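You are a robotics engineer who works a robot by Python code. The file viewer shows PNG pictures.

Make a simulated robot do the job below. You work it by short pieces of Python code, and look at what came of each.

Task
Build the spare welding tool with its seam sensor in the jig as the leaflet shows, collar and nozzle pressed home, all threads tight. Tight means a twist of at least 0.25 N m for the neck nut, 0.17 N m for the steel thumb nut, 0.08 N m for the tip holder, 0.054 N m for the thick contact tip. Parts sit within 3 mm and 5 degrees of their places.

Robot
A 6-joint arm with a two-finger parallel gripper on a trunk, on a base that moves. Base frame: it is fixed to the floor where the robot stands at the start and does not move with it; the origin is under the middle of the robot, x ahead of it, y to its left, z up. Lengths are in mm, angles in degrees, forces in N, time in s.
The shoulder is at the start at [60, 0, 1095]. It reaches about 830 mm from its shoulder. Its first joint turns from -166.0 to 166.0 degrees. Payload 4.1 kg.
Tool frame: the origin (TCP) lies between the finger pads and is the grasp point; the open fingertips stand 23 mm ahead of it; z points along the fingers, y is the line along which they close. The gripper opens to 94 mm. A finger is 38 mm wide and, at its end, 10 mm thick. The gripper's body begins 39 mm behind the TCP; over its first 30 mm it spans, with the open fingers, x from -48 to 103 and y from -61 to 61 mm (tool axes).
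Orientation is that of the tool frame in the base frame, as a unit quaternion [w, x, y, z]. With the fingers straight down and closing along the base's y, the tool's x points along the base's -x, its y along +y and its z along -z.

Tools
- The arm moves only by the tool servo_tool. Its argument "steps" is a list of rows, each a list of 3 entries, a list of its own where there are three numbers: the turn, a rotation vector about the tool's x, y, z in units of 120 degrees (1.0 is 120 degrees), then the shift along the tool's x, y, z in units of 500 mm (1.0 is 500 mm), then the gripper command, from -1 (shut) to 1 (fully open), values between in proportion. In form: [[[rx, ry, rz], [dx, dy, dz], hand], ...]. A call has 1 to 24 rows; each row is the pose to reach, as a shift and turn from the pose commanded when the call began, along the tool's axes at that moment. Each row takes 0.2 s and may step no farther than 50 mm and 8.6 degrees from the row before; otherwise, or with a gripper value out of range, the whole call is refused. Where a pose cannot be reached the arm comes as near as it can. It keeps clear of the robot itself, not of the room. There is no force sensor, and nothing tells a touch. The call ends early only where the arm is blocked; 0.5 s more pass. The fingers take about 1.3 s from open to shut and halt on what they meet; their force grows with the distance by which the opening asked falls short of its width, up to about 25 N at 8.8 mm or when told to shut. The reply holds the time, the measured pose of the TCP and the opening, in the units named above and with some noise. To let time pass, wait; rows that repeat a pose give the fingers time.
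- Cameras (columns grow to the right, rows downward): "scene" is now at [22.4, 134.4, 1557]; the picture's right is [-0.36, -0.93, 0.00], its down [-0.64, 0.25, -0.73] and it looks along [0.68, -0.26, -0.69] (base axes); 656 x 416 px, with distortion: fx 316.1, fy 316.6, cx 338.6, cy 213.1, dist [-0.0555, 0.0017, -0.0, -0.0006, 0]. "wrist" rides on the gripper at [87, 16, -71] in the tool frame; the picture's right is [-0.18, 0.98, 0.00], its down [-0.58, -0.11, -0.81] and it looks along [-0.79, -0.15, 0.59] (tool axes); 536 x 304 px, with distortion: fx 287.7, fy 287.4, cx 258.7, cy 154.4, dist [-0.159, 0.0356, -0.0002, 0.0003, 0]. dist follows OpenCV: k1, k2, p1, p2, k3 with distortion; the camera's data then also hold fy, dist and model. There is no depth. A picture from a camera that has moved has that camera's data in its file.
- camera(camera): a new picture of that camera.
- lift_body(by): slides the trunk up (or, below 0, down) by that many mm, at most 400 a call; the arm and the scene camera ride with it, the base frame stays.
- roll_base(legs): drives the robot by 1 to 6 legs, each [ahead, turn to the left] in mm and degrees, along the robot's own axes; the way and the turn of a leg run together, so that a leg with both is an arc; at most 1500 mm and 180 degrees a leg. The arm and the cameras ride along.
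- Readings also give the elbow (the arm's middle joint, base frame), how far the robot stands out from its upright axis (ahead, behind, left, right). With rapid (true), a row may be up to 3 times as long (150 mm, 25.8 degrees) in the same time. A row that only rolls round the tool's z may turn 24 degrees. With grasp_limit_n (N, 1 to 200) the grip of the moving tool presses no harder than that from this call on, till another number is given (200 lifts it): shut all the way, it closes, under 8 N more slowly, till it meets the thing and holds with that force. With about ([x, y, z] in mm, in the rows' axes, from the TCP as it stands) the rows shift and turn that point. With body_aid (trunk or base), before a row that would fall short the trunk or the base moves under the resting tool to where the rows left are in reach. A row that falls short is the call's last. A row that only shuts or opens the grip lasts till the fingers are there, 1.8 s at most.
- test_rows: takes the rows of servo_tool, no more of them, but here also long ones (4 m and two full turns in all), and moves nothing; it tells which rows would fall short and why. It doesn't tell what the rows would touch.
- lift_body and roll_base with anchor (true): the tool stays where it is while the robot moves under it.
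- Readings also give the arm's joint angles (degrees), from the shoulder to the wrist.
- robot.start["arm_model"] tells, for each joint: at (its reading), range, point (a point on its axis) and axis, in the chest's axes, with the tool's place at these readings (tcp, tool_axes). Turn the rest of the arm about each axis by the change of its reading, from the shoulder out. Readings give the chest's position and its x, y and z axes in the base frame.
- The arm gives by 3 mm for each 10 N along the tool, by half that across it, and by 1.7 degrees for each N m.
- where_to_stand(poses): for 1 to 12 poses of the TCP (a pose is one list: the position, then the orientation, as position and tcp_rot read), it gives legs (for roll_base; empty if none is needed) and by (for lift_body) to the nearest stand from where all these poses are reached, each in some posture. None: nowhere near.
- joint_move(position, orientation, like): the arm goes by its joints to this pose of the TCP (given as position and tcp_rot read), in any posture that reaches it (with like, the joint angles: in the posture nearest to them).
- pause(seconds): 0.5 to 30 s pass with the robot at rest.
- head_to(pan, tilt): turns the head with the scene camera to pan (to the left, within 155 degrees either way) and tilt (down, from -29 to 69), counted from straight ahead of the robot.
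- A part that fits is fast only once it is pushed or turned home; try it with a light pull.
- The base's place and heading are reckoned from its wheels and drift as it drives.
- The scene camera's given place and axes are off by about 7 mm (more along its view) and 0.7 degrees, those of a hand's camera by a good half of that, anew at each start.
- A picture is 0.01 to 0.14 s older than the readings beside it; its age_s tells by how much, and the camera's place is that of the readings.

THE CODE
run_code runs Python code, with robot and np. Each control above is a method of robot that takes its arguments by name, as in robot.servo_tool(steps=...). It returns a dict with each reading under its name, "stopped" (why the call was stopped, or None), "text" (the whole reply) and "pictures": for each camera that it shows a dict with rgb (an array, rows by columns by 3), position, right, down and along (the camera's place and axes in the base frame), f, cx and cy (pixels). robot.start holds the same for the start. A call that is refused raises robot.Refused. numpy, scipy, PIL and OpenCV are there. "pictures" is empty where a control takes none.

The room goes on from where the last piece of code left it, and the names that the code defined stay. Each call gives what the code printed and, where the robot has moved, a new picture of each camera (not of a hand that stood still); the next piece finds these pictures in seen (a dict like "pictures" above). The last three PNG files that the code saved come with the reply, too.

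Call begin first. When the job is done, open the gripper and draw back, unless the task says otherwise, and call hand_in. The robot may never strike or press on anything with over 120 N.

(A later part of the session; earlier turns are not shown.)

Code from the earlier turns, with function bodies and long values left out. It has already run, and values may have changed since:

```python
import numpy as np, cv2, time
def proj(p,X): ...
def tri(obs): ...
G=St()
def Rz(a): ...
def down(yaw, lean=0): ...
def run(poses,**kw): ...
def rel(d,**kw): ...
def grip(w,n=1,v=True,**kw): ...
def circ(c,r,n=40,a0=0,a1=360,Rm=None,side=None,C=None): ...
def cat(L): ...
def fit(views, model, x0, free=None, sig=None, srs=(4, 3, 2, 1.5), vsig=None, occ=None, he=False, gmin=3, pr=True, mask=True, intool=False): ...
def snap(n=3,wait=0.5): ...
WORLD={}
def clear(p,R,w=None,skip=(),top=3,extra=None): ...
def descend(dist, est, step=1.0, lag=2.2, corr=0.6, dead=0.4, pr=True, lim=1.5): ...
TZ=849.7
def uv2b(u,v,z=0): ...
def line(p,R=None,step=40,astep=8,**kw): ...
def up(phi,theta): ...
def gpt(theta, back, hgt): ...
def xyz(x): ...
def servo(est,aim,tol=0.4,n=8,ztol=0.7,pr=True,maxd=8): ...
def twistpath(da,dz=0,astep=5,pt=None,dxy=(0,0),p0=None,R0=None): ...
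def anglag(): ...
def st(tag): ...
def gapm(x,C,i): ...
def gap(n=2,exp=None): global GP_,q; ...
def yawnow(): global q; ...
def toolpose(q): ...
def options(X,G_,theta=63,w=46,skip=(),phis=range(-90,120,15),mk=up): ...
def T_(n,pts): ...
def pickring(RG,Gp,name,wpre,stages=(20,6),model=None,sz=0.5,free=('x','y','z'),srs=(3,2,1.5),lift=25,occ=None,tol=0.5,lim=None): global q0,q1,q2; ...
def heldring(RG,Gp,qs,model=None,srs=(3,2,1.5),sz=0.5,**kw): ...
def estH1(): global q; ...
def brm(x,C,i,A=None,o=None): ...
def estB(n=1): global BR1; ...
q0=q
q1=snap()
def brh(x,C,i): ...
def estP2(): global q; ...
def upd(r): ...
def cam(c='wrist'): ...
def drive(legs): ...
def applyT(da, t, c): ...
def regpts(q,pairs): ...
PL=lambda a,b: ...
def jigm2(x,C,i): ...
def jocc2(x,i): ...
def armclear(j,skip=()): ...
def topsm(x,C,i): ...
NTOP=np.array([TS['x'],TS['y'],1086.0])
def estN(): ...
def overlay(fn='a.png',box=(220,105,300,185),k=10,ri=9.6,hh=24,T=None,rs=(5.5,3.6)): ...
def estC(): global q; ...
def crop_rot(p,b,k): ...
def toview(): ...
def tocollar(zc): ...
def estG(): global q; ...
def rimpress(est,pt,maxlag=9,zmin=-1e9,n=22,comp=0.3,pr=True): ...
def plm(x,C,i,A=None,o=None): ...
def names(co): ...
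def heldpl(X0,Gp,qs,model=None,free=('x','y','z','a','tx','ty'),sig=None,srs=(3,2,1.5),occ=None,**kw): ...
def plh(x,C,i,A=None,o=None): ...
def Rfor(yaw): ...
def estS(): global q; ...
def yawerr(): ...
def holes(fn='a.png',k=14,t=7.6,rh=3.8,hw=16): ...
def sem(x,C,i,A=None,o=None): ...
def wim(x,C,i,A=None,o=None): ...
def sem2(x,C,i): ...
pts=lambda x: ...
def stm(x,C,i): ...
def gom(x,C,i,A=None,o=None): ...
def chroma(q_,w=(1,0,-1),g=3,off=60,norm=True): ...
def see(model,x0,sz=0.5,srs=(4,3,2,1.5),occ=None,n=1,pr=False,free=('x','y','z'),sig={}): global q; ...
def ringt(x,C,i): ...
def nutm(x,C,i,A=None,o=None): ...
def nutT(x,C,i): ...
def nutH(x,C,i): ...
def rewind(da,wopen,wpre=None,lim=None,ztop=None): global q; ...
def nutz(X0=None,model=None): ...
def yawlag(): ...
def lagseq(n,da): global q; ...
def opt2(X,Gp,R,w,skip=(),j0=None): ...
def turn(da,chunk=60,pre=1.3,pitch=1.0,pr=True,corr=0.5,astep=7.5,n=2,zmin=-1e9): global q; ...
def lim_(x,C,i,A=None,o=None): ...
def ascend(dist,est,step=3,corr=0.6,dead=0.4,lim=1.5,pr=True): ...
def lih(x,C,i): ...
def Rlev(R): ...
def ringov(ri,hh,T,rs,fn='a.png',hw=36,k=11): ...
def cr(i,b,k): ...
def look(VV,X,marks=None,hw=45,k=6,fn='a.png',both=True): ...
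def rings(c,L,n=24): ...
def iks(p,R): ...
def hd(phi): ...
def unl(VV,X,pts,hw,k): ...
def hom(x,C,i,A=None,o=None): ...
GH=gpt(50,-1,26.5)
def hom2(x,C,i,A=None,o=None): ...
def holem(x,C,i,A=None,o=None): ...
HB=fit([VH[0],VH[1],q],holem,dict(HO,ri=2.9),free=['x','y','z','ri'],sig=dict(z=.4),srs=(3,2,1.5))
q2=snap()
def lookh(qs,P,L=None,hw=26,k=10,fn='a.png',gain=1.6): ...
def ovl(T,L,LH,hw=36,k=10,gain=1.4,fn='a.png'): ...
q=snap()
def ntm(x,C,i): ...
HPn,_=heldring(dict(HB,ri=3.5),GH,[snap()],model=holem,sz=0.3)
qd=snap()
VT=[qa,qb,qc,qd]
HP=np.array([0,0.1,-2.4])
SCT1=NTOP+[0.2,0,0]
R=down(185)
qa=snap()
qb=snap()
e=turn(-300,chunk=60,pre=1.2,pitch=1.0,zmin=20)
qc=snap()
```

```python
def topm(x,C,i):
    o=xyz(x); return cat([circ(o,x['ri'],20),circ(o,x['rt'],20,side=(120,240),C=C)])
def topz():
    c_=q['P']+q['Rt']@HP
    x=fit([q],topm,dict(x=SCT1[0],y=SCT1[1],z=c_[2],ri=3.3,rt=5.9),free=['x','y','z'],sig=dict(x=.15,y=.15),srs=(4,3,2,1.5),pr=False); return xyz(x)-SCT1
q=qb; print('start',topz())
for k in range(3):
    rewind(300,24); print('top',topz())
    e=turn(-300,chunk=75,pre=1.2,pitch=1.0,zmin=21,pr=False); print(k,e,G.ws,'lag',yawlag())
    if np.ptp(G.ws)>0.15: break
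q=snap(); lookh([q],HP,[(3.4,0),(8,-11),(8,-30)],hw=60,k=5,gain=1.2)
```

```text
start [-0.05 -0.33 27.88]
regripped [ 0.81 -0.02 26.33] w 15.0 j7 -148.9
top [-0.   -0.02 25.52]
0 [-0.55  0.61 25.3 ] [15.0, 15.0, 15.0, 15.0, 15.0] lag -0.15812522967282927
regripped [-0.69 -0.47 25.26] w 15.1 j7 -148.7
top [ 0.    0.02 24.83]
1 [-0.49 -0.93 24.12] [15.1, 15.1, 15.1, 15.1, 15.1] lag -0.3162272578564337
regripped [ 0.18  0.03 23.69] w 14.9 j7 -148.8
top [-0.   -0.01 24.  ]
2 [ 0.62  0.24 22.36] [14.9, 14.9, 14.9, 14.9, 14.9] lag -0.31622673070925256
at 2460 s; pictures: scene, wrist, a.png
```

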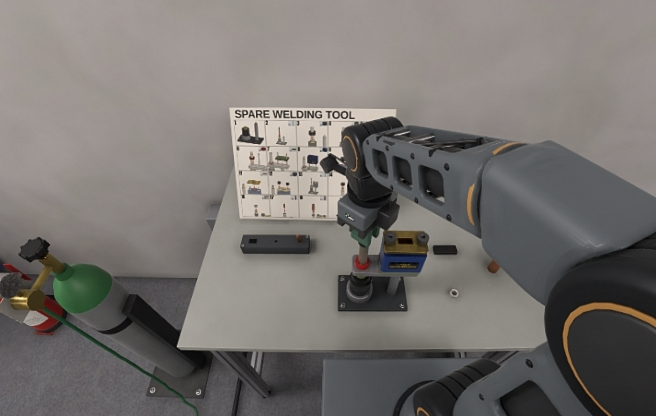

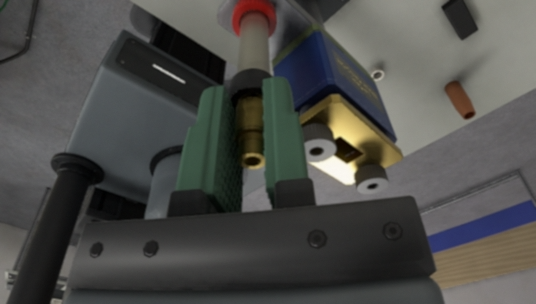

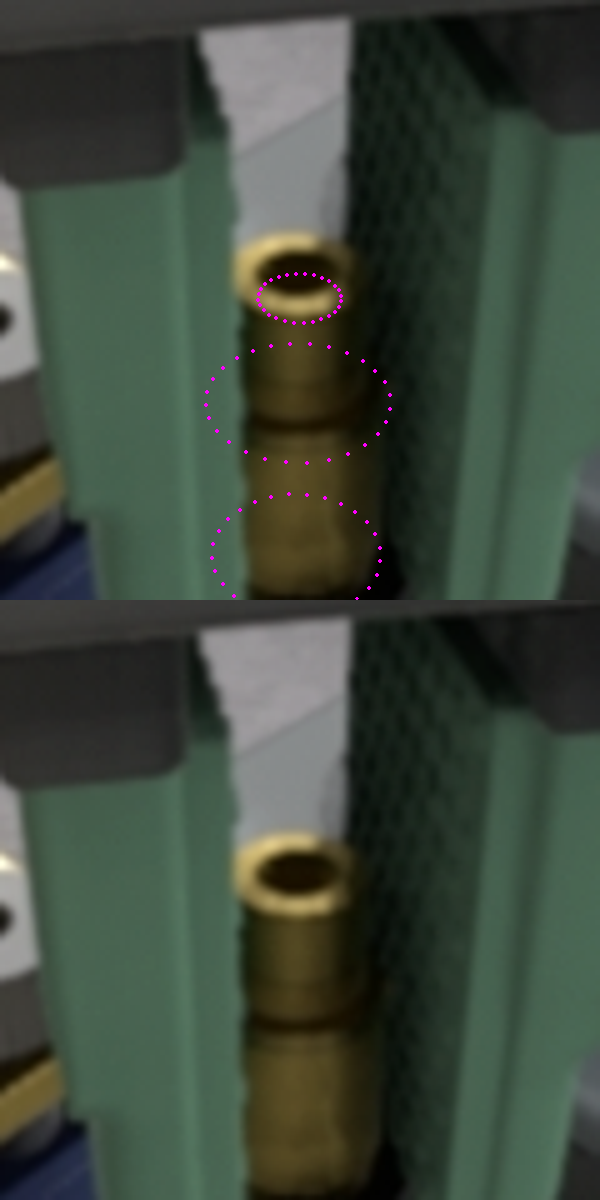

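```python
from scipy import ndimage as ndi
def blobz(v,z0,hw=11):
    c=np.array([SCT1[0],SCT1[1],z0]); pp=proj(v,c[None])[0]; x0,y0=pp.round().astype(int)
    I=v['rgb'][y0-hw:y0+hw+1,x0-hw:x0+hw+1].astype(float); g=I[...,0]
    Z=ndi.zoom(g,4,order=1); ring=ndi.grey_closing(Z,size=(60,80)); d=ring-Z
    # dark pit enclosed by the bright rim
    best=None
    for t in np.linspace(g.min()+5,g.max(),30):
        lab,n=ndi.label(Z<t)
        for i in range(1,n+1):
            m=lab==i
            if m[0].any() or m[-1].any() or m[:,0].any() or m[:,-1].any(): continue
            if 600<m.sum()<1900 and (best is None or m.sum()>best.sum()): best=m
    if best is None: return None
    cy,cx=ndi.center_of_mass(best); s=(2*hw)/(Z.shape[0]-1); px=np.array([x0-hw+cx*s,y0-hw+cy*s])
    zs=np.arange(z0-8,z0+8,.05); P=proj(v,np.c_[np.full(len(zs),SCT1[0]),np.full(len(zs),SCT1[1]),zs]); d=np.linalg.norm(P-px,axis=1)
    return round(zs[d.argmin()]-SCT1[2],2),round(d.min(),2),int(best.sum())
for v,z0 in [(qa,1114),(qb,1114),(qc,1113),(q,1111)]: print(blobz(v,z0))
```

```text
(np.float64(28.55), np.float64(0.68), 1872)
(np.float64(27.85), np.float64(0.88), 1852)
(np.float64(26.8), np.float64(0.02), 1701)
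(np.float64(24.4), np.float64(0.41), 1425)
at 2460 s; pictures: none, as the robot has not moved
```

```python
zt=24.4
for k in range(3):
    rewind(300,24,ztop=zt+0.5); b=blobz(q,SCT1[2]+zt); print('top',b)
    e=turn(-300,chunk=50,pre=1.0,pitch=1.0,zmin=21.5,pr=False); b=blobz(q,SCT1[2]+zt); print(k,e,G.ws,'lag',yawlag(),b)
    zt=b[0] if b else zt-.8
    if np.ptp(G.ws)>0.15: break
q=snap(); lookh([q],HP,[(3.4,0),(8,-11),(8,-30)],hw=60,k=5,gain=1.2)
```

```text
regripped [ 0.33  0.04 25.25] w 15.1 j7 -149.0
top (np.float64(25.35), np.float64(0.17), 1833)
0 [ 0.79  0.67 22.9 ] [15.1, 15.1, 15.1, 15.1, 15.1, 15.2, 15.2] lag 0.09687777685191123 (np.float64(24.0), np.float64(0.71), 1477)
regripped [ 0.02 -0.03 24.85] w 15.0 j7 -148.7
top (np.float64(24.75), np.float64(0.17), 1890)
1 [ 0.48  0.74 21.3 ] [15.0, 15.5, 15.5, 15.2, 15.3, 15.3, 15.2] lag -0.06126781331641108 (np.float64(24.55), np.float64(0.45), 1599)
at 2502 s; pictures: scene, wrist, a.png
```

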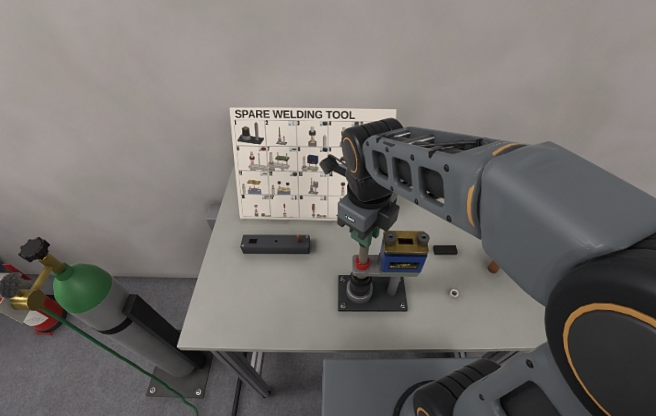

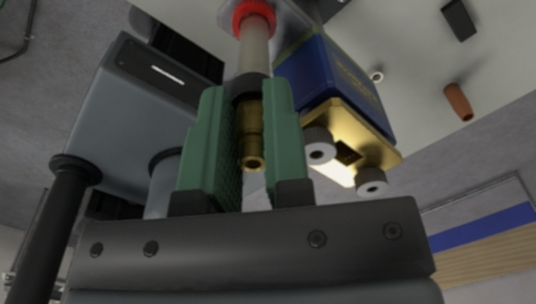

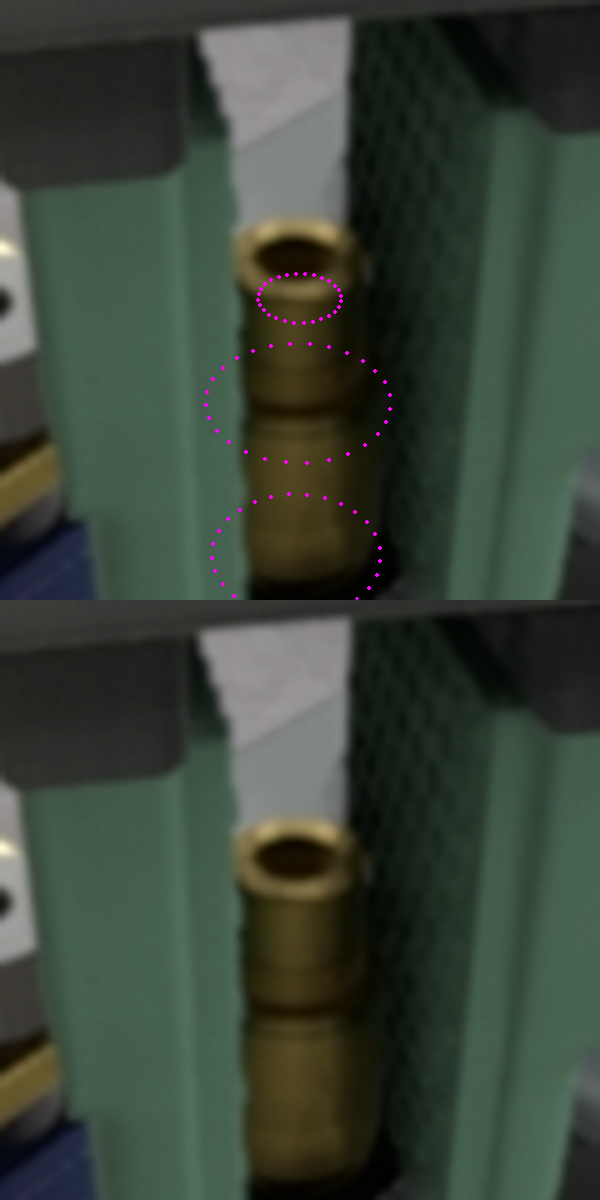

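```python
rewind(200,24,ztop=23.5); print(blobz(q,1110.5))
L=lagseq(10,-16); print(L.T, L.mean(0)); print(blobz(q,1110.5))
grip(26,v=False); L0=lagseq(4,-16); print('free',L0.T,L0.mean(0)); VT=[snap()]
rel([0,0,20],step=8,v=False); VT.append(snap())
run(twistpath(120,0,astep=20,pt=np.zeros(3))); VT.append(snap())
run(twistpath(100,0,astep=20,pt=np.zeros(3))); VT.append(snap()); print(G.j)
print([blobz(v,1110.5) for v in VT])
look(VT,NTOP+[0,0,10],rings(NTOP,[(3.4,1110.4),(8,1099.4),(8,1080.4),(12,1079)]),hw=46,k=5)
```

```text
regripped [-0.43 -0.06 23.47] w 15.2 j7 -48.9
(np.float64(23.55), np.float64(1.55), 1810)
[[ 0.16 -0.02  0.24  0.13 -0.15  0.12  0.33 -0.17  0.03  0.12]
 [ 0.18  0.03  0.17  0.17 -0.12  0.07  0.27 -0.05  0.07  0.11]
 [15.2  15.2  15.2  15.2  15.2  15.3  15.2  15.3  15.1  15.3 ]] [ 0.08  0.09 15.22]
(np.float64(23.75), np.float64(0.61), 1196)
free [[-0.2  -0.15 -0.28  2.18]
 [-0.15 -0.16 -0.13  2.18]
 [26.1  26.1  26.1  26.1 ]] [ 0.39  0.43 26.1 ]
[-22.3  -8.5   0.  122.7   0.3  65.9 -47.4]
[(np.float64(23.45), np.float64(0.04), 1269), (np.float64(24.15), np.float64(0.28), 1885), (np.float64(23.5), np.float64(0.59), 1830), (np.float64(23.15), np.float64(2.16), 1791)]
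at 2531 s; pictures: scene, wrist, a.png
```

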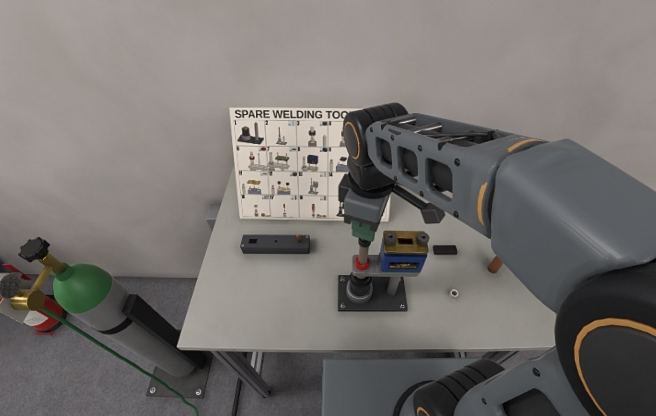

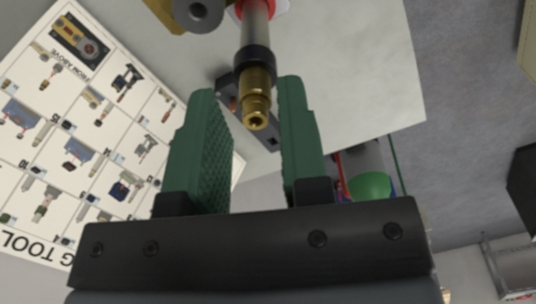

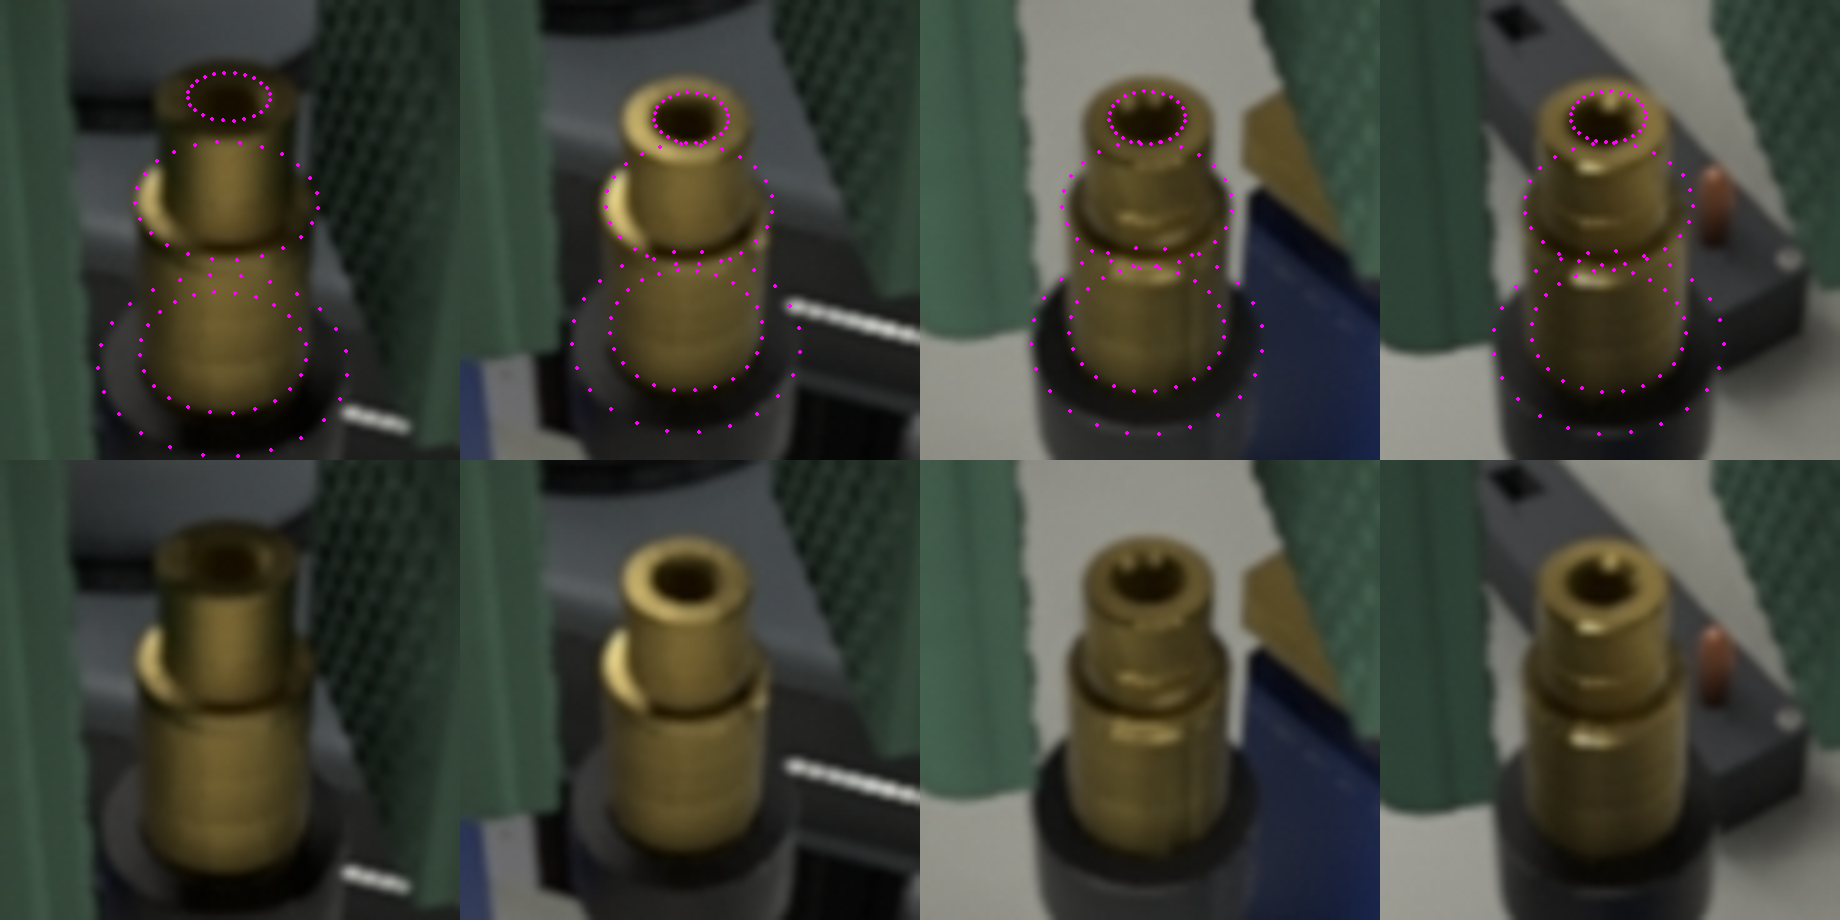

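```python
x=fit(VT[1:],topm,dict(x=SCT1[0],y=SCT1[1],z=1110,ri=3.3,rt=5.9),free=['x','y','z','ri','rt'],srs=(3,2,1.5)); HT=xyz(x); print(HT-NTOP)
WORLD['tholder']=('c',NTOP[0],NTOP[1],8.1,1079,1099.2); WORLD['tholder6']=('c',NTOP[0],NTOP[1],6,1099,1110.2); WORLD.pop('lhead',None)
XD=uv2b(510,-389,860.4); print(XD)
for th_ in (30,38):
  for phi in (100,120,140,160,180,200,220,240,260,280):
    R=up(phi,th_); Gp=gpt(th_,0,8.5); p=XD-R@Gp; o=iks(p,R)
    if o: print(th_,phi,o[:1],clear(p,R,30,skip=('diff','table'),top=2),armclear(o[0],()))
```

```text
x=537.09(0.06) y=-38.60(0.05) z=1110.05(0.08) ri=3.30(0.06) rt=5.58(0.09) | n 110 med 0.16
[ 0.03 -0.24 24.05]
[ 586.4  -259.91  860.4 ]
30 100 [array([ 35.,  32., 130.,  39.,  42.,  24.])] [(40.2, 'sensor'), (42.2, 'gplate')] (85.5, 'nozzle/arm')
30 120 [array([ 32.,  34., 125.,  27.,  48.,  19.])] [(35.4, 'sensor'), (37.1, 'gplate')] (75.0, 'nozzle/arm')
30 140 [array([ 28.,  35., 122.,  16.,  52.,  13.])] [(34.5, 'sensor'), (36.2, 'gplate')] (75.4, 'nozzle/arm')
30 160 [array([ 24.,  36., 120.,   6.,  54.,   5.])] [(45.6, 'sensor'), (46.9, 'gplate')] (80.4, 'nozzle/arm')
30 180 [array([ 19.,  36., 120.,  -4.,  54.,  -3.])] [(47.9, 'nozzle'), (59.3, 'rest')] (72.7, 'gold/arm')
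30 200 [array([ 15.,  35., 121., -13.,  52., -11.])] [(51.4, 'bracket'), (53.9, 'nozzle')] (51.3, 'gold/arm')
30 220 [array([ 11.,  34., 124., -24.,  49., -18.])] [(34.0, 'sensor'), (38.3, 'gold')] (24.4, 'gold/arm')
30 240 [array([  8.,  32., 129., -36.,  44., -23.])] [(5.4, 'sensor'), (11.5, 'gold')] (-1.1, 'gold/arm')
30 260 [array([  6.,  30., 134., -51.,  38., -26.])] [(-15.6, 'sensor'), (-2.1, 'spb')] (-16.9, 'gold/arm')
30 280 [array([  5.,  28., 139., -70.,  32., -25.])] [(-19.8, 'sensor'), (-1.5, 'gplate')] (-25.0, 'nutb/arm')
38 100 [array([ 38.,  35., 127.,  41.,  50.,  20.])] [(37.5, 'nozzle'), (62.5, 'sensor')] (73.7, 'nozzle/arm')
38 120 [array([ 34.,  37., 121.,  28.,  56.,  16.])] [(28.5, 'nozzle'), (53.0, 'rest')] (62.3, 'nozzle/arm')
38 140 [array([ 29.,  39., 117.,  17.,  61.,  11.])] [(29.4, 'nozzle'), (49.7, 'rest')] (58.8, 'nozzle/arm')
38 160 [array([ 24.,  40., 114.,   6.,  63.,   4.])] [(36.3, 'nozzle'), (50.1, 'rest')] (69.4, 'nozzle/arm')
38 180 [array([ 19.,  40., 114.,  -4.,  64.,  -3.])] [(38.1, 'nozzle'), (47.6, 'rest')] (82.7, 'gold/arm')
38 200 [array([ 14.,  40., 116., -14.,  62.,  -9.])] [(48.2, 'rest'), (50.6, 'bracket')] (52.8, 'gold/arm')
38 220 [array([  9.,  38., 120., -25.,  57., -15.])] [(39.3, 'sensor'), (40.6, 'gplate')] (21.2, 'gold/arm')
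38 240 [array([  5.,  36., 125., -38.,  52., -19.])] [(3.6, 'sensor'), (7.5, 'gplate')] (-9.0, 'gold/arm')
38 260 [array([  2.,  33., 132., -53.,  46., -20.])] [(-23.5, 'sensor'), (-4.8, 'bracket')] (-37.9, 'gold/arm')
38 280 [array([  0.,  31., 139., -73.,  40., -17.])] [(-22.6, 'sensor'), (-2.6, 'gplate')] (-48.8, 'sensor/arm')
at 2531 s; pictures: none, as the robot has not moved
```

```python
line(G.cp+[0,0,70],step=30,minc=3)
line([600,-270,1200],up(175,10),step=40,minc=8)
VD=[]
for phi,th_,bk,hg in [(165,38,5,70),(185,65,45,45),(125,55,35,45),(165,15,-10,45)]:
    R=up(phi,th_); p=XD-R@gpt(th_,0,8.5)+[0,0,hg]-hd(phi)*bk
    print(clear(p,R,26,top=2),iks(p,R)[:1])
    line(p,R,step=40,minc=6); VD.append(snap())
look(VD,XD-[0,0,5],None,hw=34,k=6)
```

```text
[(61.0, 'diff'), (61.2, 'gold')] [array([ 23.,  31., 114.,   4.,  73.,   3.])]
[(37.8, 'nozzle'), (42.7, 'rest')] [array([ 16.,  56.,  86.,  -7., 103.,  -5.])]
[(7.1, 'nozzle'), (45.0, 'diff')] [array([ 39.,  44., 105.,  24.,  83.,  15.])]
Traceback (most recent call last):
  File "code250", line 8, in <module>
    line(p,R,step=40,minc=6); VD.append(snap())
    ~~~~^^^^^^^^^^^^^^^^^^^^
Unsafe: ((4.8, 'nozzle', 10), (64.8, 'nozzle/arm'), array([ 38.92,  43.85, 104.55,  24.05,  83.36,  15.11]), np.float64(13.1), np.float64(4.5))
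at 2539 s; pictures: scene, wrist
```

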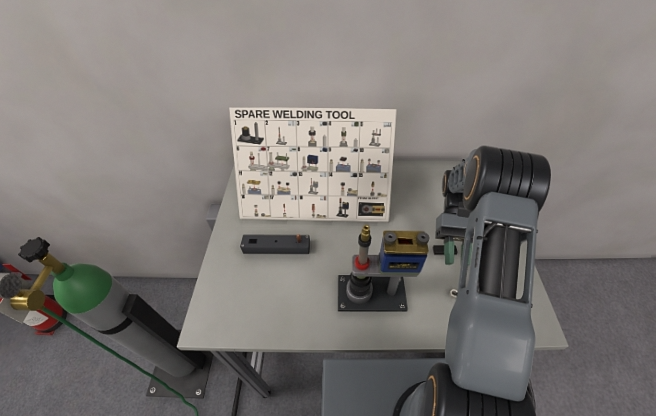

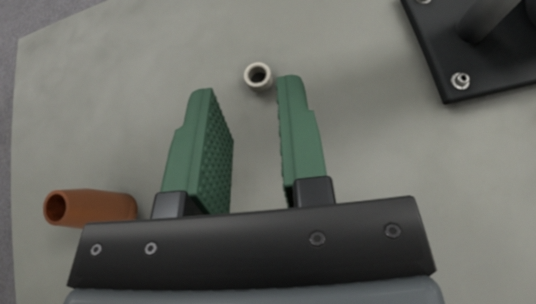

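```python
line(G.cp+[0,0,25],step=20,minc=6)
for phi,th_,bk,hg in [(165,10,-12,50),(120,15,-10,50)]:
    R=up(phi,th_); p=XD-R@gpt(th_,0,8.5)+[0,0,hg]-hd(phi)*bk
    print(clear(p,R,26,top=2),iks(p,R)[:1])
    line(p,R,step=40,minc=6); VD.append(snap())
look(VD,XD-[0,0,5],None,hw=30,k=7)
```

```text
[(39.8, 'bracket'), (41.1, 'gplate')] [array([ 21.,  16., 137.,   2.,  37.,   6.])]
[(-10.1, 'sensor'), (-1.7, 'st2')] [array([ 24.,  17., 135.,  18.,  39.,  34.])]
Traceback (most recent call last):
  File "code251", line 6, in <module>
    line(p,R,step=40,minc=6); VD.append(snap())
    ~~~~^^^^^^^^^^^^^^^^^^^^
Unsafe: ((-10.3, 'sensor', 10), (65.4, 'nutb/arm'), array([ 24.35,  17.49, 135.03,  18.2 ,  38.84,  33.84]), np.float64(10.5), np.float64(5.7))
at 2542 s; pictures: scene, wrist
```

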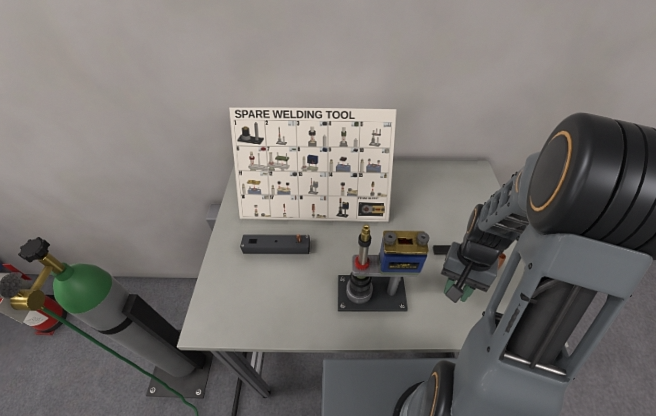

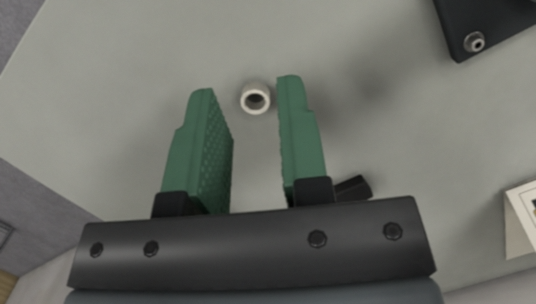

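```python
for phi,th_,bk,hg in [(215,0,-5,35)]:
    R=up(phi,th_); p=XD-R@gpt(th_,0,8.5)+[0,0,hg]-hd(phi)*bk
    print(clear(p,R,26,top=2),iks(p,R)[:1])
    line(p,R,step=40,minc=6); VD.append(snap())
look(VD,XD-[0,0,5],None,hw=30,k=7)
```

```text
[(26.1, 'diff'), (36.8, 'table')] [array([ 24.,  16., 141.,  -0.,  22., -46.])]
at 2544 s; pictures: scene, wrist, a.png
```

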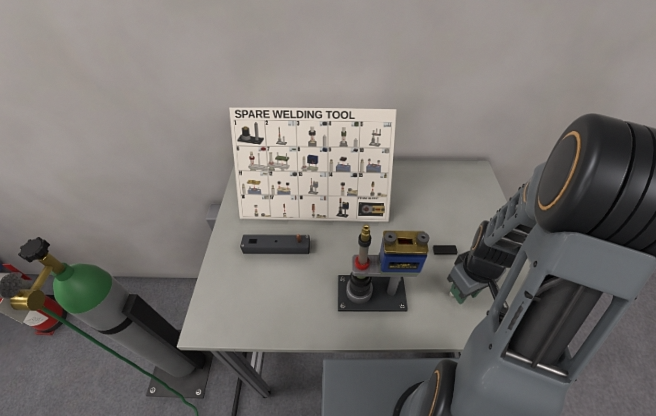

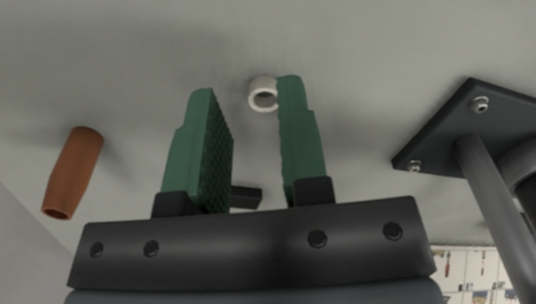

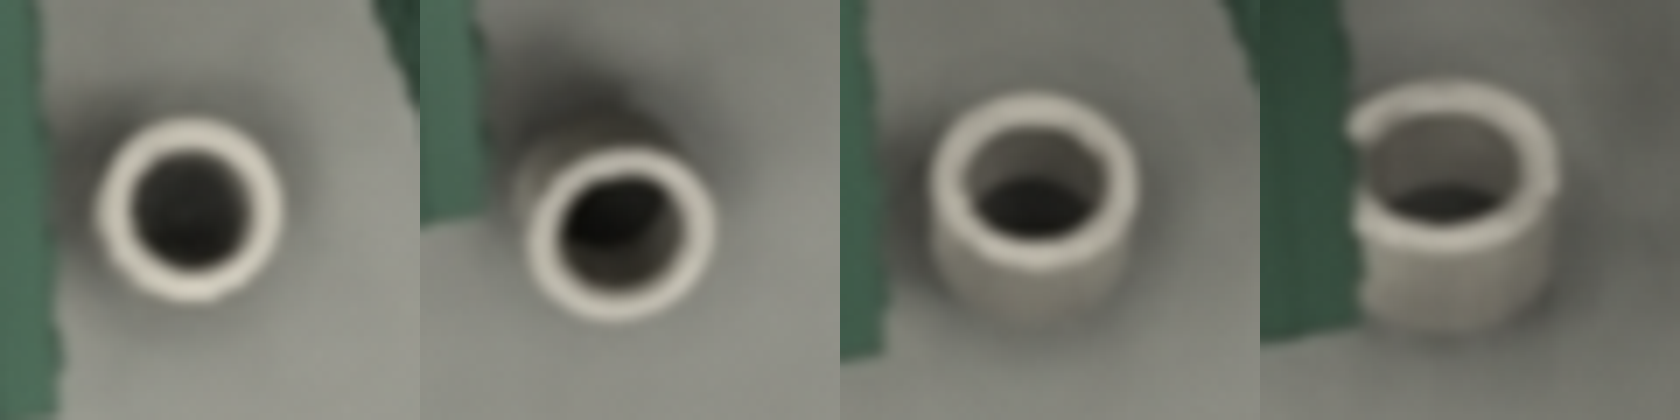

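```python
def rimm(x,C,i,A=None,o=None):
    A=np.eye(3) if A is None else A; o=xyz(x) if o is None else o
    return cat([circ(o,x['r'],36,Rm=A),circ(o,x['ri'],30,Rm=A)])
r_=tri(unl(VD,XD-[0,0,5],[(191,209),(621,233),(1035,180),(1445,165)],30,7)); print(r_)
DF=dict(x=r_[0][0],y=r_[0][1],z=r_[0][2],r=9,ri=6.2)
DF=fit(VD,rimm,DF,free=['x','y','z','r','ri'],srs=(3,2,1.5)); DF['h']=DF['z']-TZ; print(DF)
look(VD,XD-[0,0,5],rings(xyz(DF),[(DF['r'],DF['z']),(DF['ri'],DF['z']),(DF['r'],TZ),(DF['ri'],TZ)]),hw=30,k=7)
```

```text
(array([ 586.39, -258.33,  860.14]), [0.38, 0.26, 0.25, 0.24])
x=586.21(0.05) y=-258.43(0.05) z=860.33(0.08) r=9.16(0.05) ri=6.23(0.05) | n 250 med 0.31
{'x': np.float64(586.2125821880182), 'y': np.float64(-258.42840975617816), 'z': np.float64(860.3299133480064), 'r': np.float64(9.156833455320976), 'ri': np.float64(6.229368070797792), 'h': np.float64(10.629913348006312)}
at 2544 s; pictures: a.png
```

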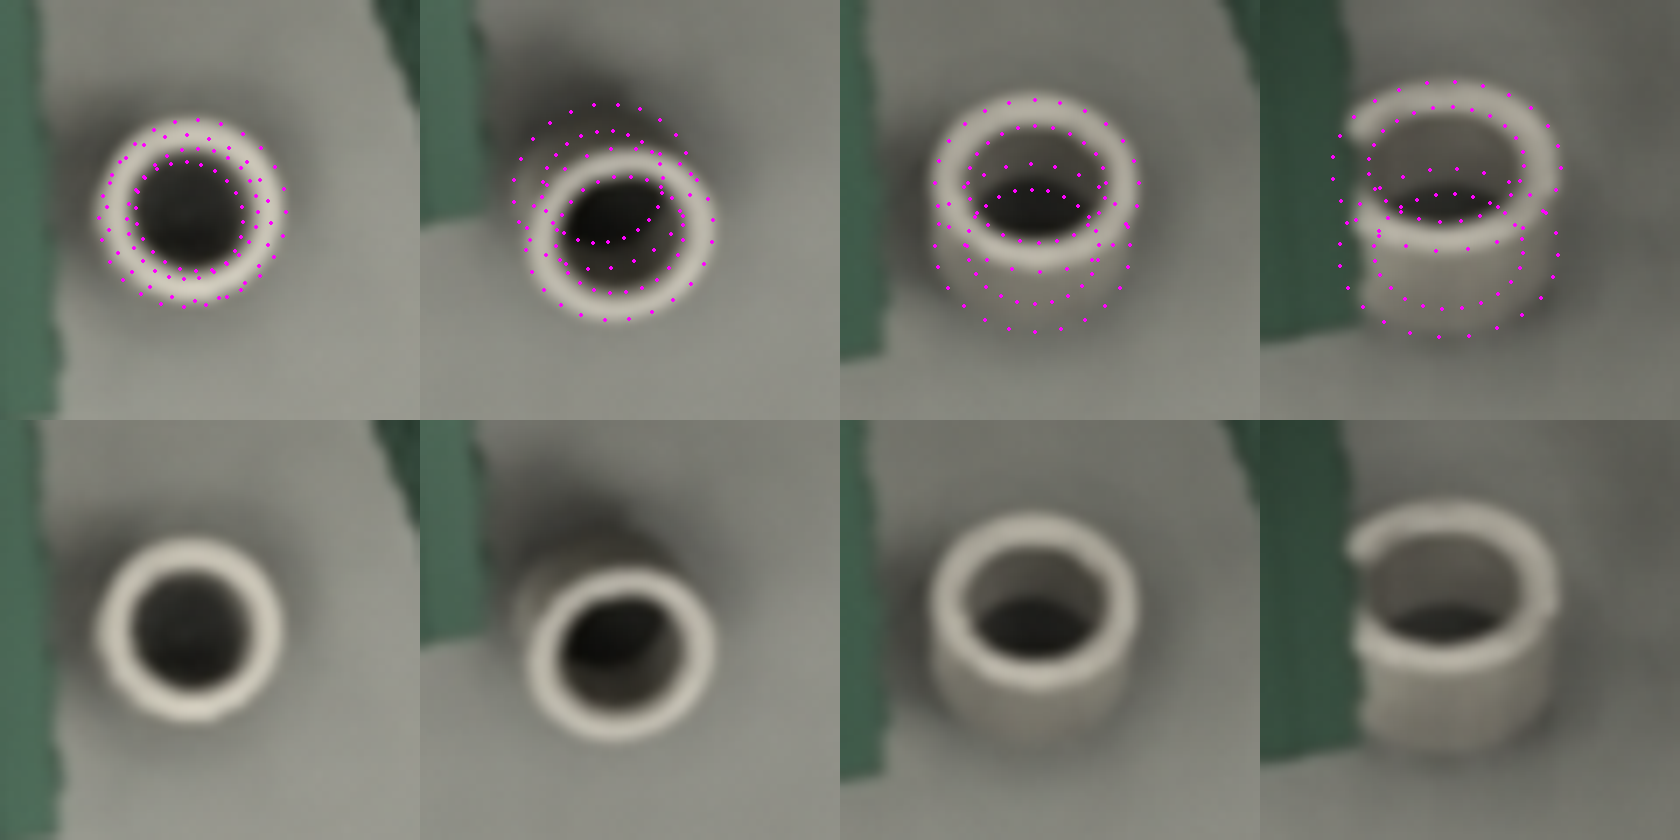

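```python
DF.update(h=10,r=9.1,ri=6.25)
GD=gpt(38,0.5,8.4); R=up(172,38)
line(G.cp+[0,0,15],step=20,minc=6)
line(xyz(DF)-R@GD+[0,0,35],R,step=30,minc=6)
grip(30,v=False)
xd=pickring(DF,GD,'diff',wpre=23,stages=(18,6),model=rimm,sz=0.3,srs=(3,2,1.5),lift=25)
print(G.w)
HPn,HA=heldring(DF,GD,[q2],model=rimm,sz=0.4); print(HPn,GD,HA)
lookh([q0,q1,q2],HPn,[(9.1,0),(6.25,0),(6.25,-10)],hw=30,k=8,gain=1.1)
```

```text
at [-0.21 -0.27 -0.26] [ 586.43 -258.57  860.45]
grip p [ 584.55 -258.49  881.6 ] yaw -5.8 w 17.2 e [ 8.29  3.   -2.  ] ea [0.36 0.33 2.2 ] j [ 20.4  40.7 113.5  -0.4  64.1  -0.8]
17.2
x=0.37(0.13) y=-0.21(0.14) z=-0.05(0.39) | n 35 med 0.49
[-14.56  -0.17  15.47] [-14.22   0.    15.67] [ 0.62  0.01 -0.78]
at 2562 s; pictures: scene, wrist, a.png
```

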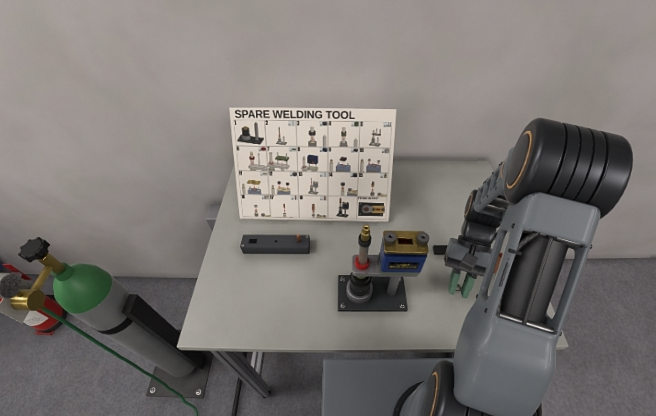

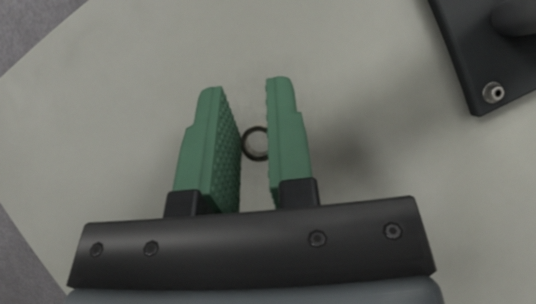

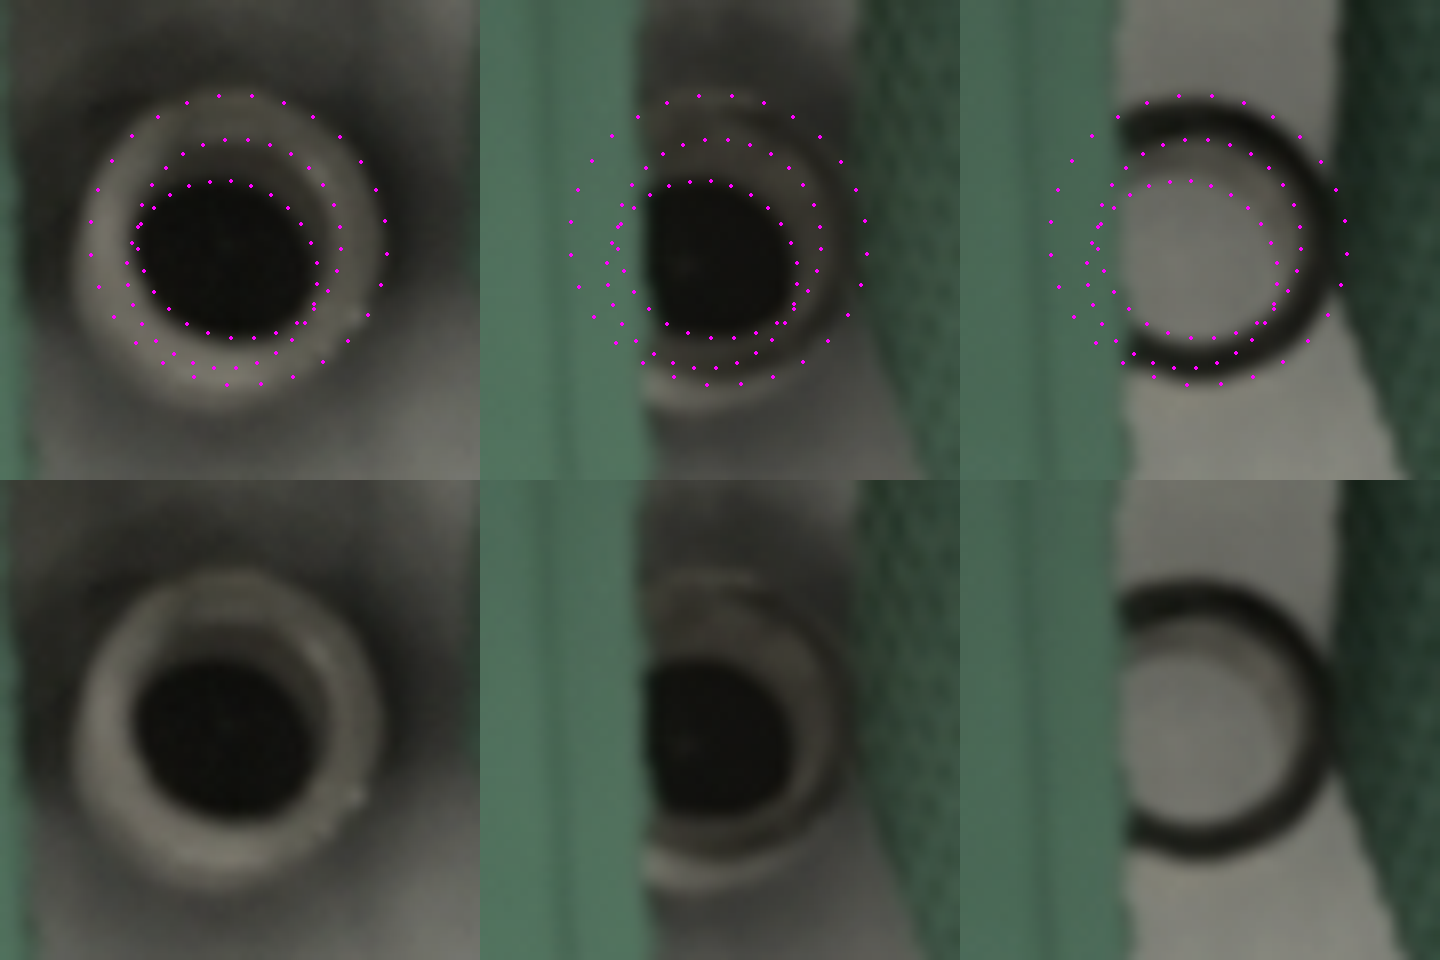

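```python
c_=np.array([NTOP[0],NTOP[1],0.]); G.cp=c_+Rz(2.2)@(G.cp-c_); G.cR=Rz(2.2)@G.cR
q=snap(); print(G.p-G.cp,anglag())
HP=HPn.copy(); HP[1]=0.0
SCT1=np.array([NTOP[0]+.3,NTOP[1]-.1,1110.0])
line(G.cp+[0,0,120],step=40,minc=6)
line([600,-240,1180],Rlev(up(150,38)),step=40,minc=8)
R=Rlev(up(120,38))
line(SCT1+[15,-15,60]-R@HP,R,step=40,minc=8)
line(SCT1+[0,0,25]-R@HP,R,step=20,minc=4)
e=servo(estS,[0,0,18],tol=0.5,pr=True,maxd=12,n=5); print(G.j,G.w,anglag())
q=snap()
ovl(SCT1,[(5.9,1110),(3.3,1110),(8,1099)],[(9.1,0),(6.25,0),(6.25,-10)],hw=30,k=12,gain=1.2)
```

```text
[ 1.15  0.83 -1.4 ] [0.38 0.28 0.01]
  servo [ 0.52 -0.62  6.97]
  servo [ 1.06 -0.45  0.36]
  servo [0.28 0.36 0.05]
[ -2.7  -6.5   0.  123.7  38.8  76.7  62.1] 17.2 [ 0.46  0.05 -0.05]
at 2570 s; pictures: scene, wrist, a.png
```

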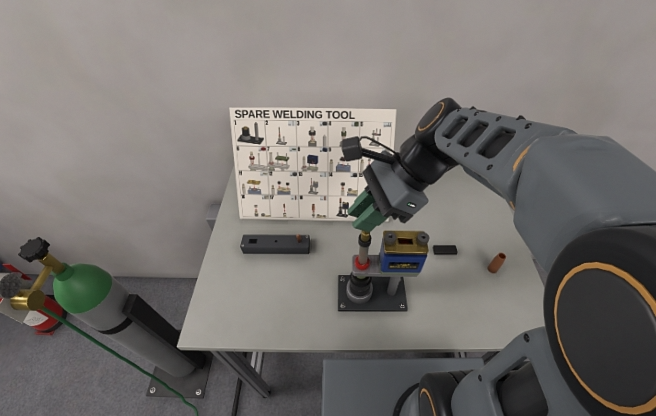

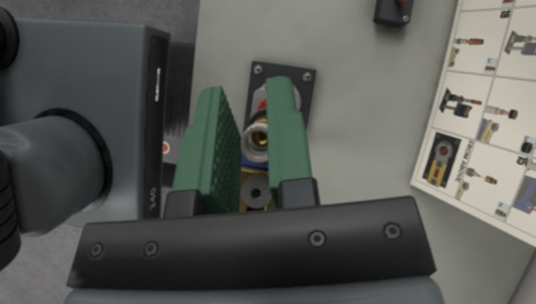

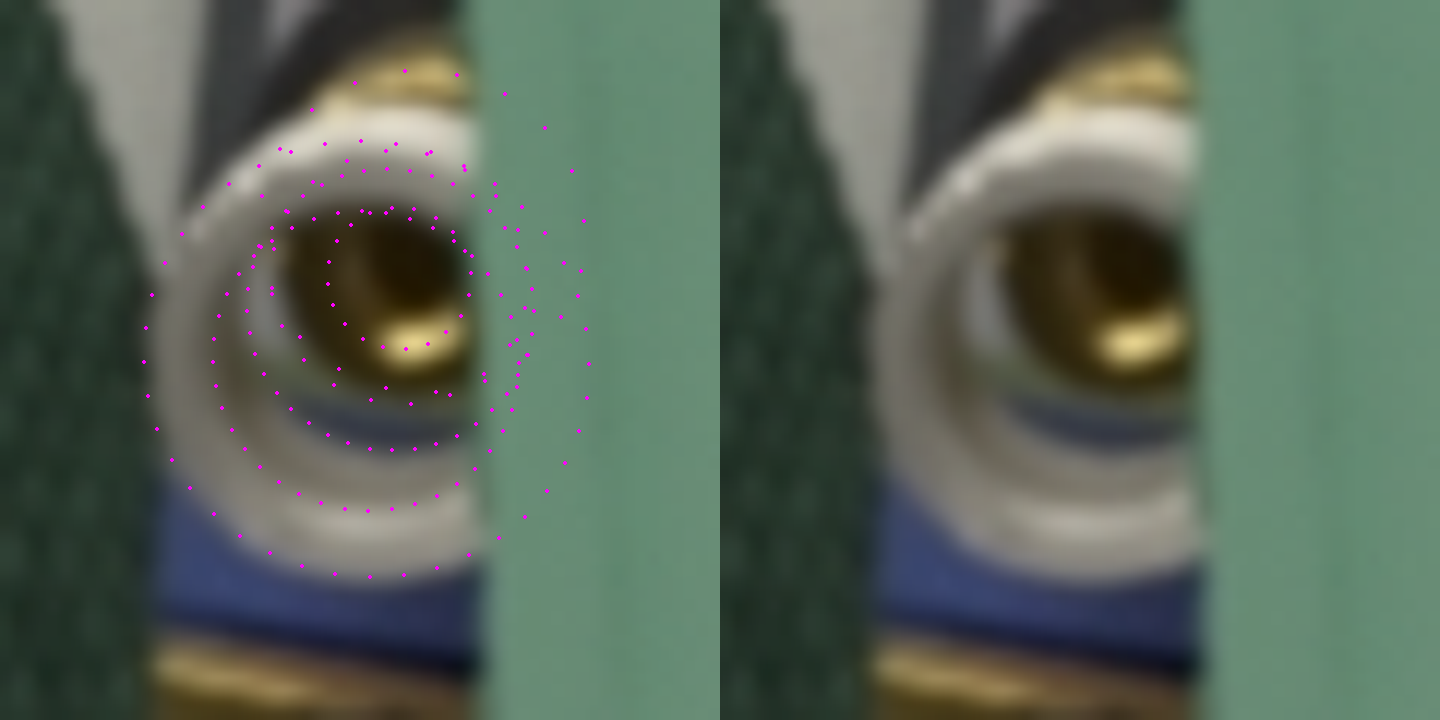

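```python
SCT1=SCT1+0.3*hd(30)+0.15*hd(120)
e=servo(estS,[0,0,12],tol=0.35,pr=True,maxd=12,n=6)
q=snap()
ovl(SCT1,[(5.9,1110),(3.3,1110)],[(6.25,0),(6.25,-10)],hw=26,k=14,gain=1.3)
```

```text
servo [0.09 0.07 6.05]
  servo [-0.73  1.27  1.35]
  servo [-0.19 -0.    0.14]
at 2573 s; pictures: scene, wrist, a.png
```

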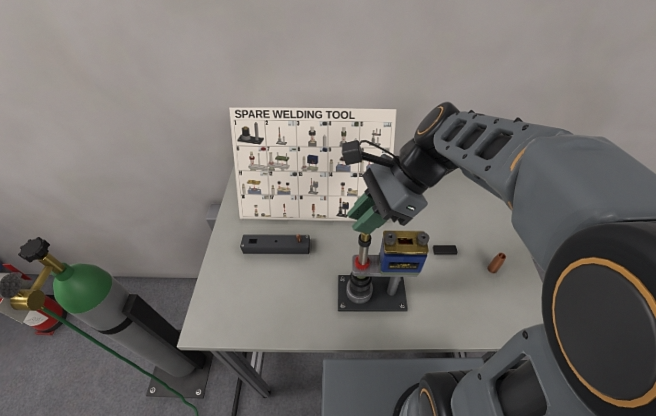

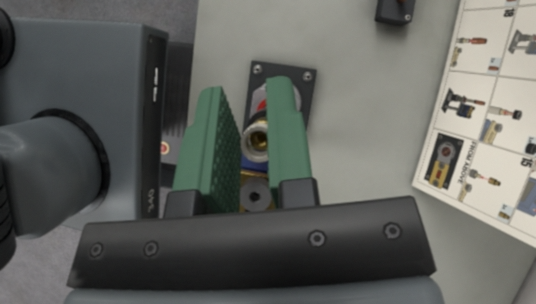

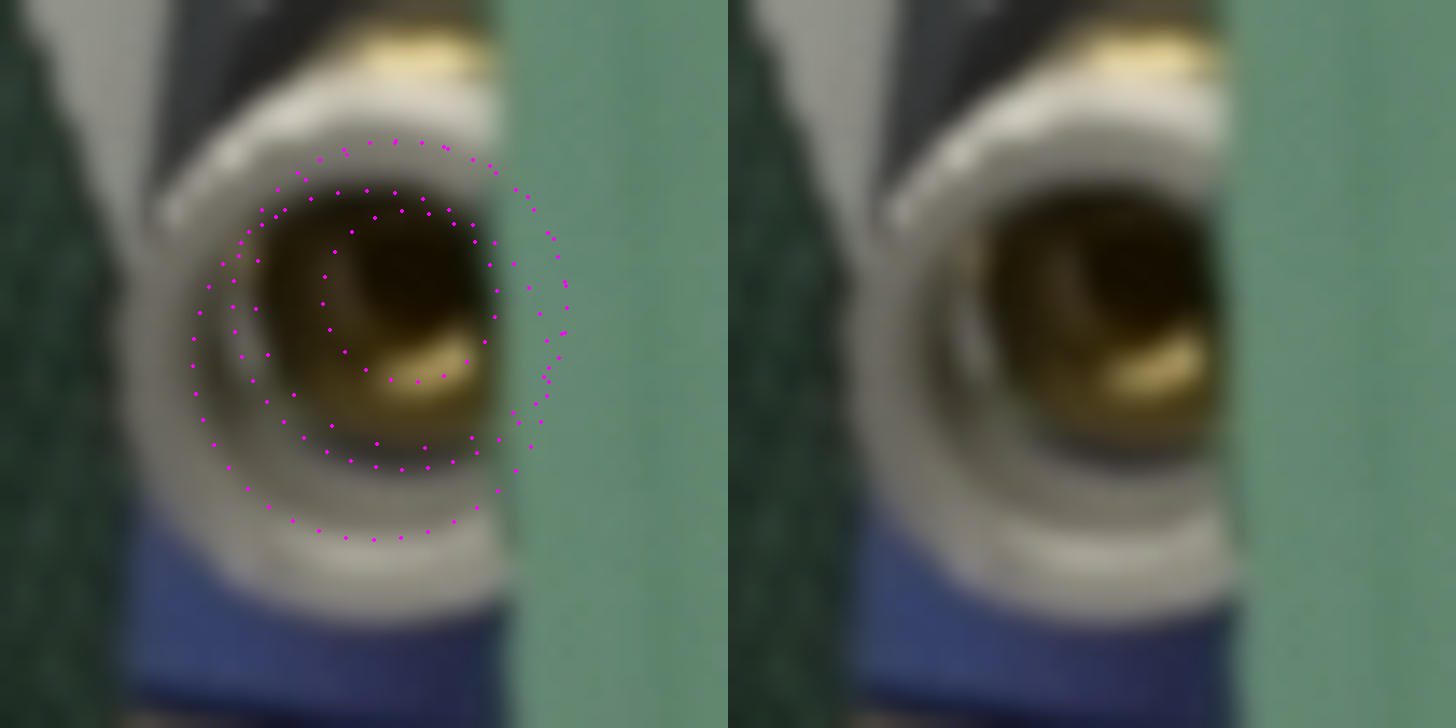

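```python
ok=descend(14,estS,step=1.0,lag=2.4)
print(G.w,anglag())
q=snap()
ovl(SCT1,[(5.9,1110),(3.3,1110)],[(9.1,0),(6.25,0)],hw=26,k=14,gain=1.3)
```

```text
e [ 0.14  0.24 10.2 ] lag -0.94 cmd [ 0.  0. -1.] w 17.2
  e [ 0.13  0.24 10.2 ] lag 0.06 cmd [ 0.  0. -2.] w 17.2
  e [ 0.49 -0.65  9.34] lag 0.20 cmd [ 0.  0. -3.] w 17.2
  e [0.53 0.1  8.18] lag 0.04 cmd [-0.3   0.39 -4.  ] w 17.2
  e [0.35 0.11 6.67] lag -0.47 cmd [-0.61  0.39 -5.  ] w 17.2
  e [0.35 0.1  5.5 ] lag -0.64 cmd [-0.61  0.39 -6.  ] w 17.2
  e [-0.64  0.09  4.3 ] lag -0.84 cmd [-0.61  0.39 -7.  ] w 17.2
  e [-0.28  0.66  4.12] lag -0.02 cmd [-0.23  0.39 -8.  ] w 17.2
  e [0.26 0.19 2.54] lag -0.60 cmd [-0.23 -0.   -9.  ] w 17.2
  e [-0.01  0.28  1.39] lag -0.75 cmd [ -0.23  -0.   -10.  ] w 17.2
  e [-0.1  -0.15 -0.25] lag -1.39 cmd [ -0.23  -0.   -11.  ] w 17.2
  e [ 0.19  0.11 -0.25] lag -0.39 cmd [ -0.23  -0.   -12.  ] w 17.2
  e [ 0.03  0.6  -0.53] lag 0.33 cmd [ -0.23  -0.   -13.  ] w 17.2
  e [ 0.25 -0.07 -0.49] lag 1.37 cmd [ -0.23  -0.37 -14.  ] w 17.2
17.2 [ 0.47 -0.14 -0.06]
at 2587 s; pictures: scene, wrist, a.png
```

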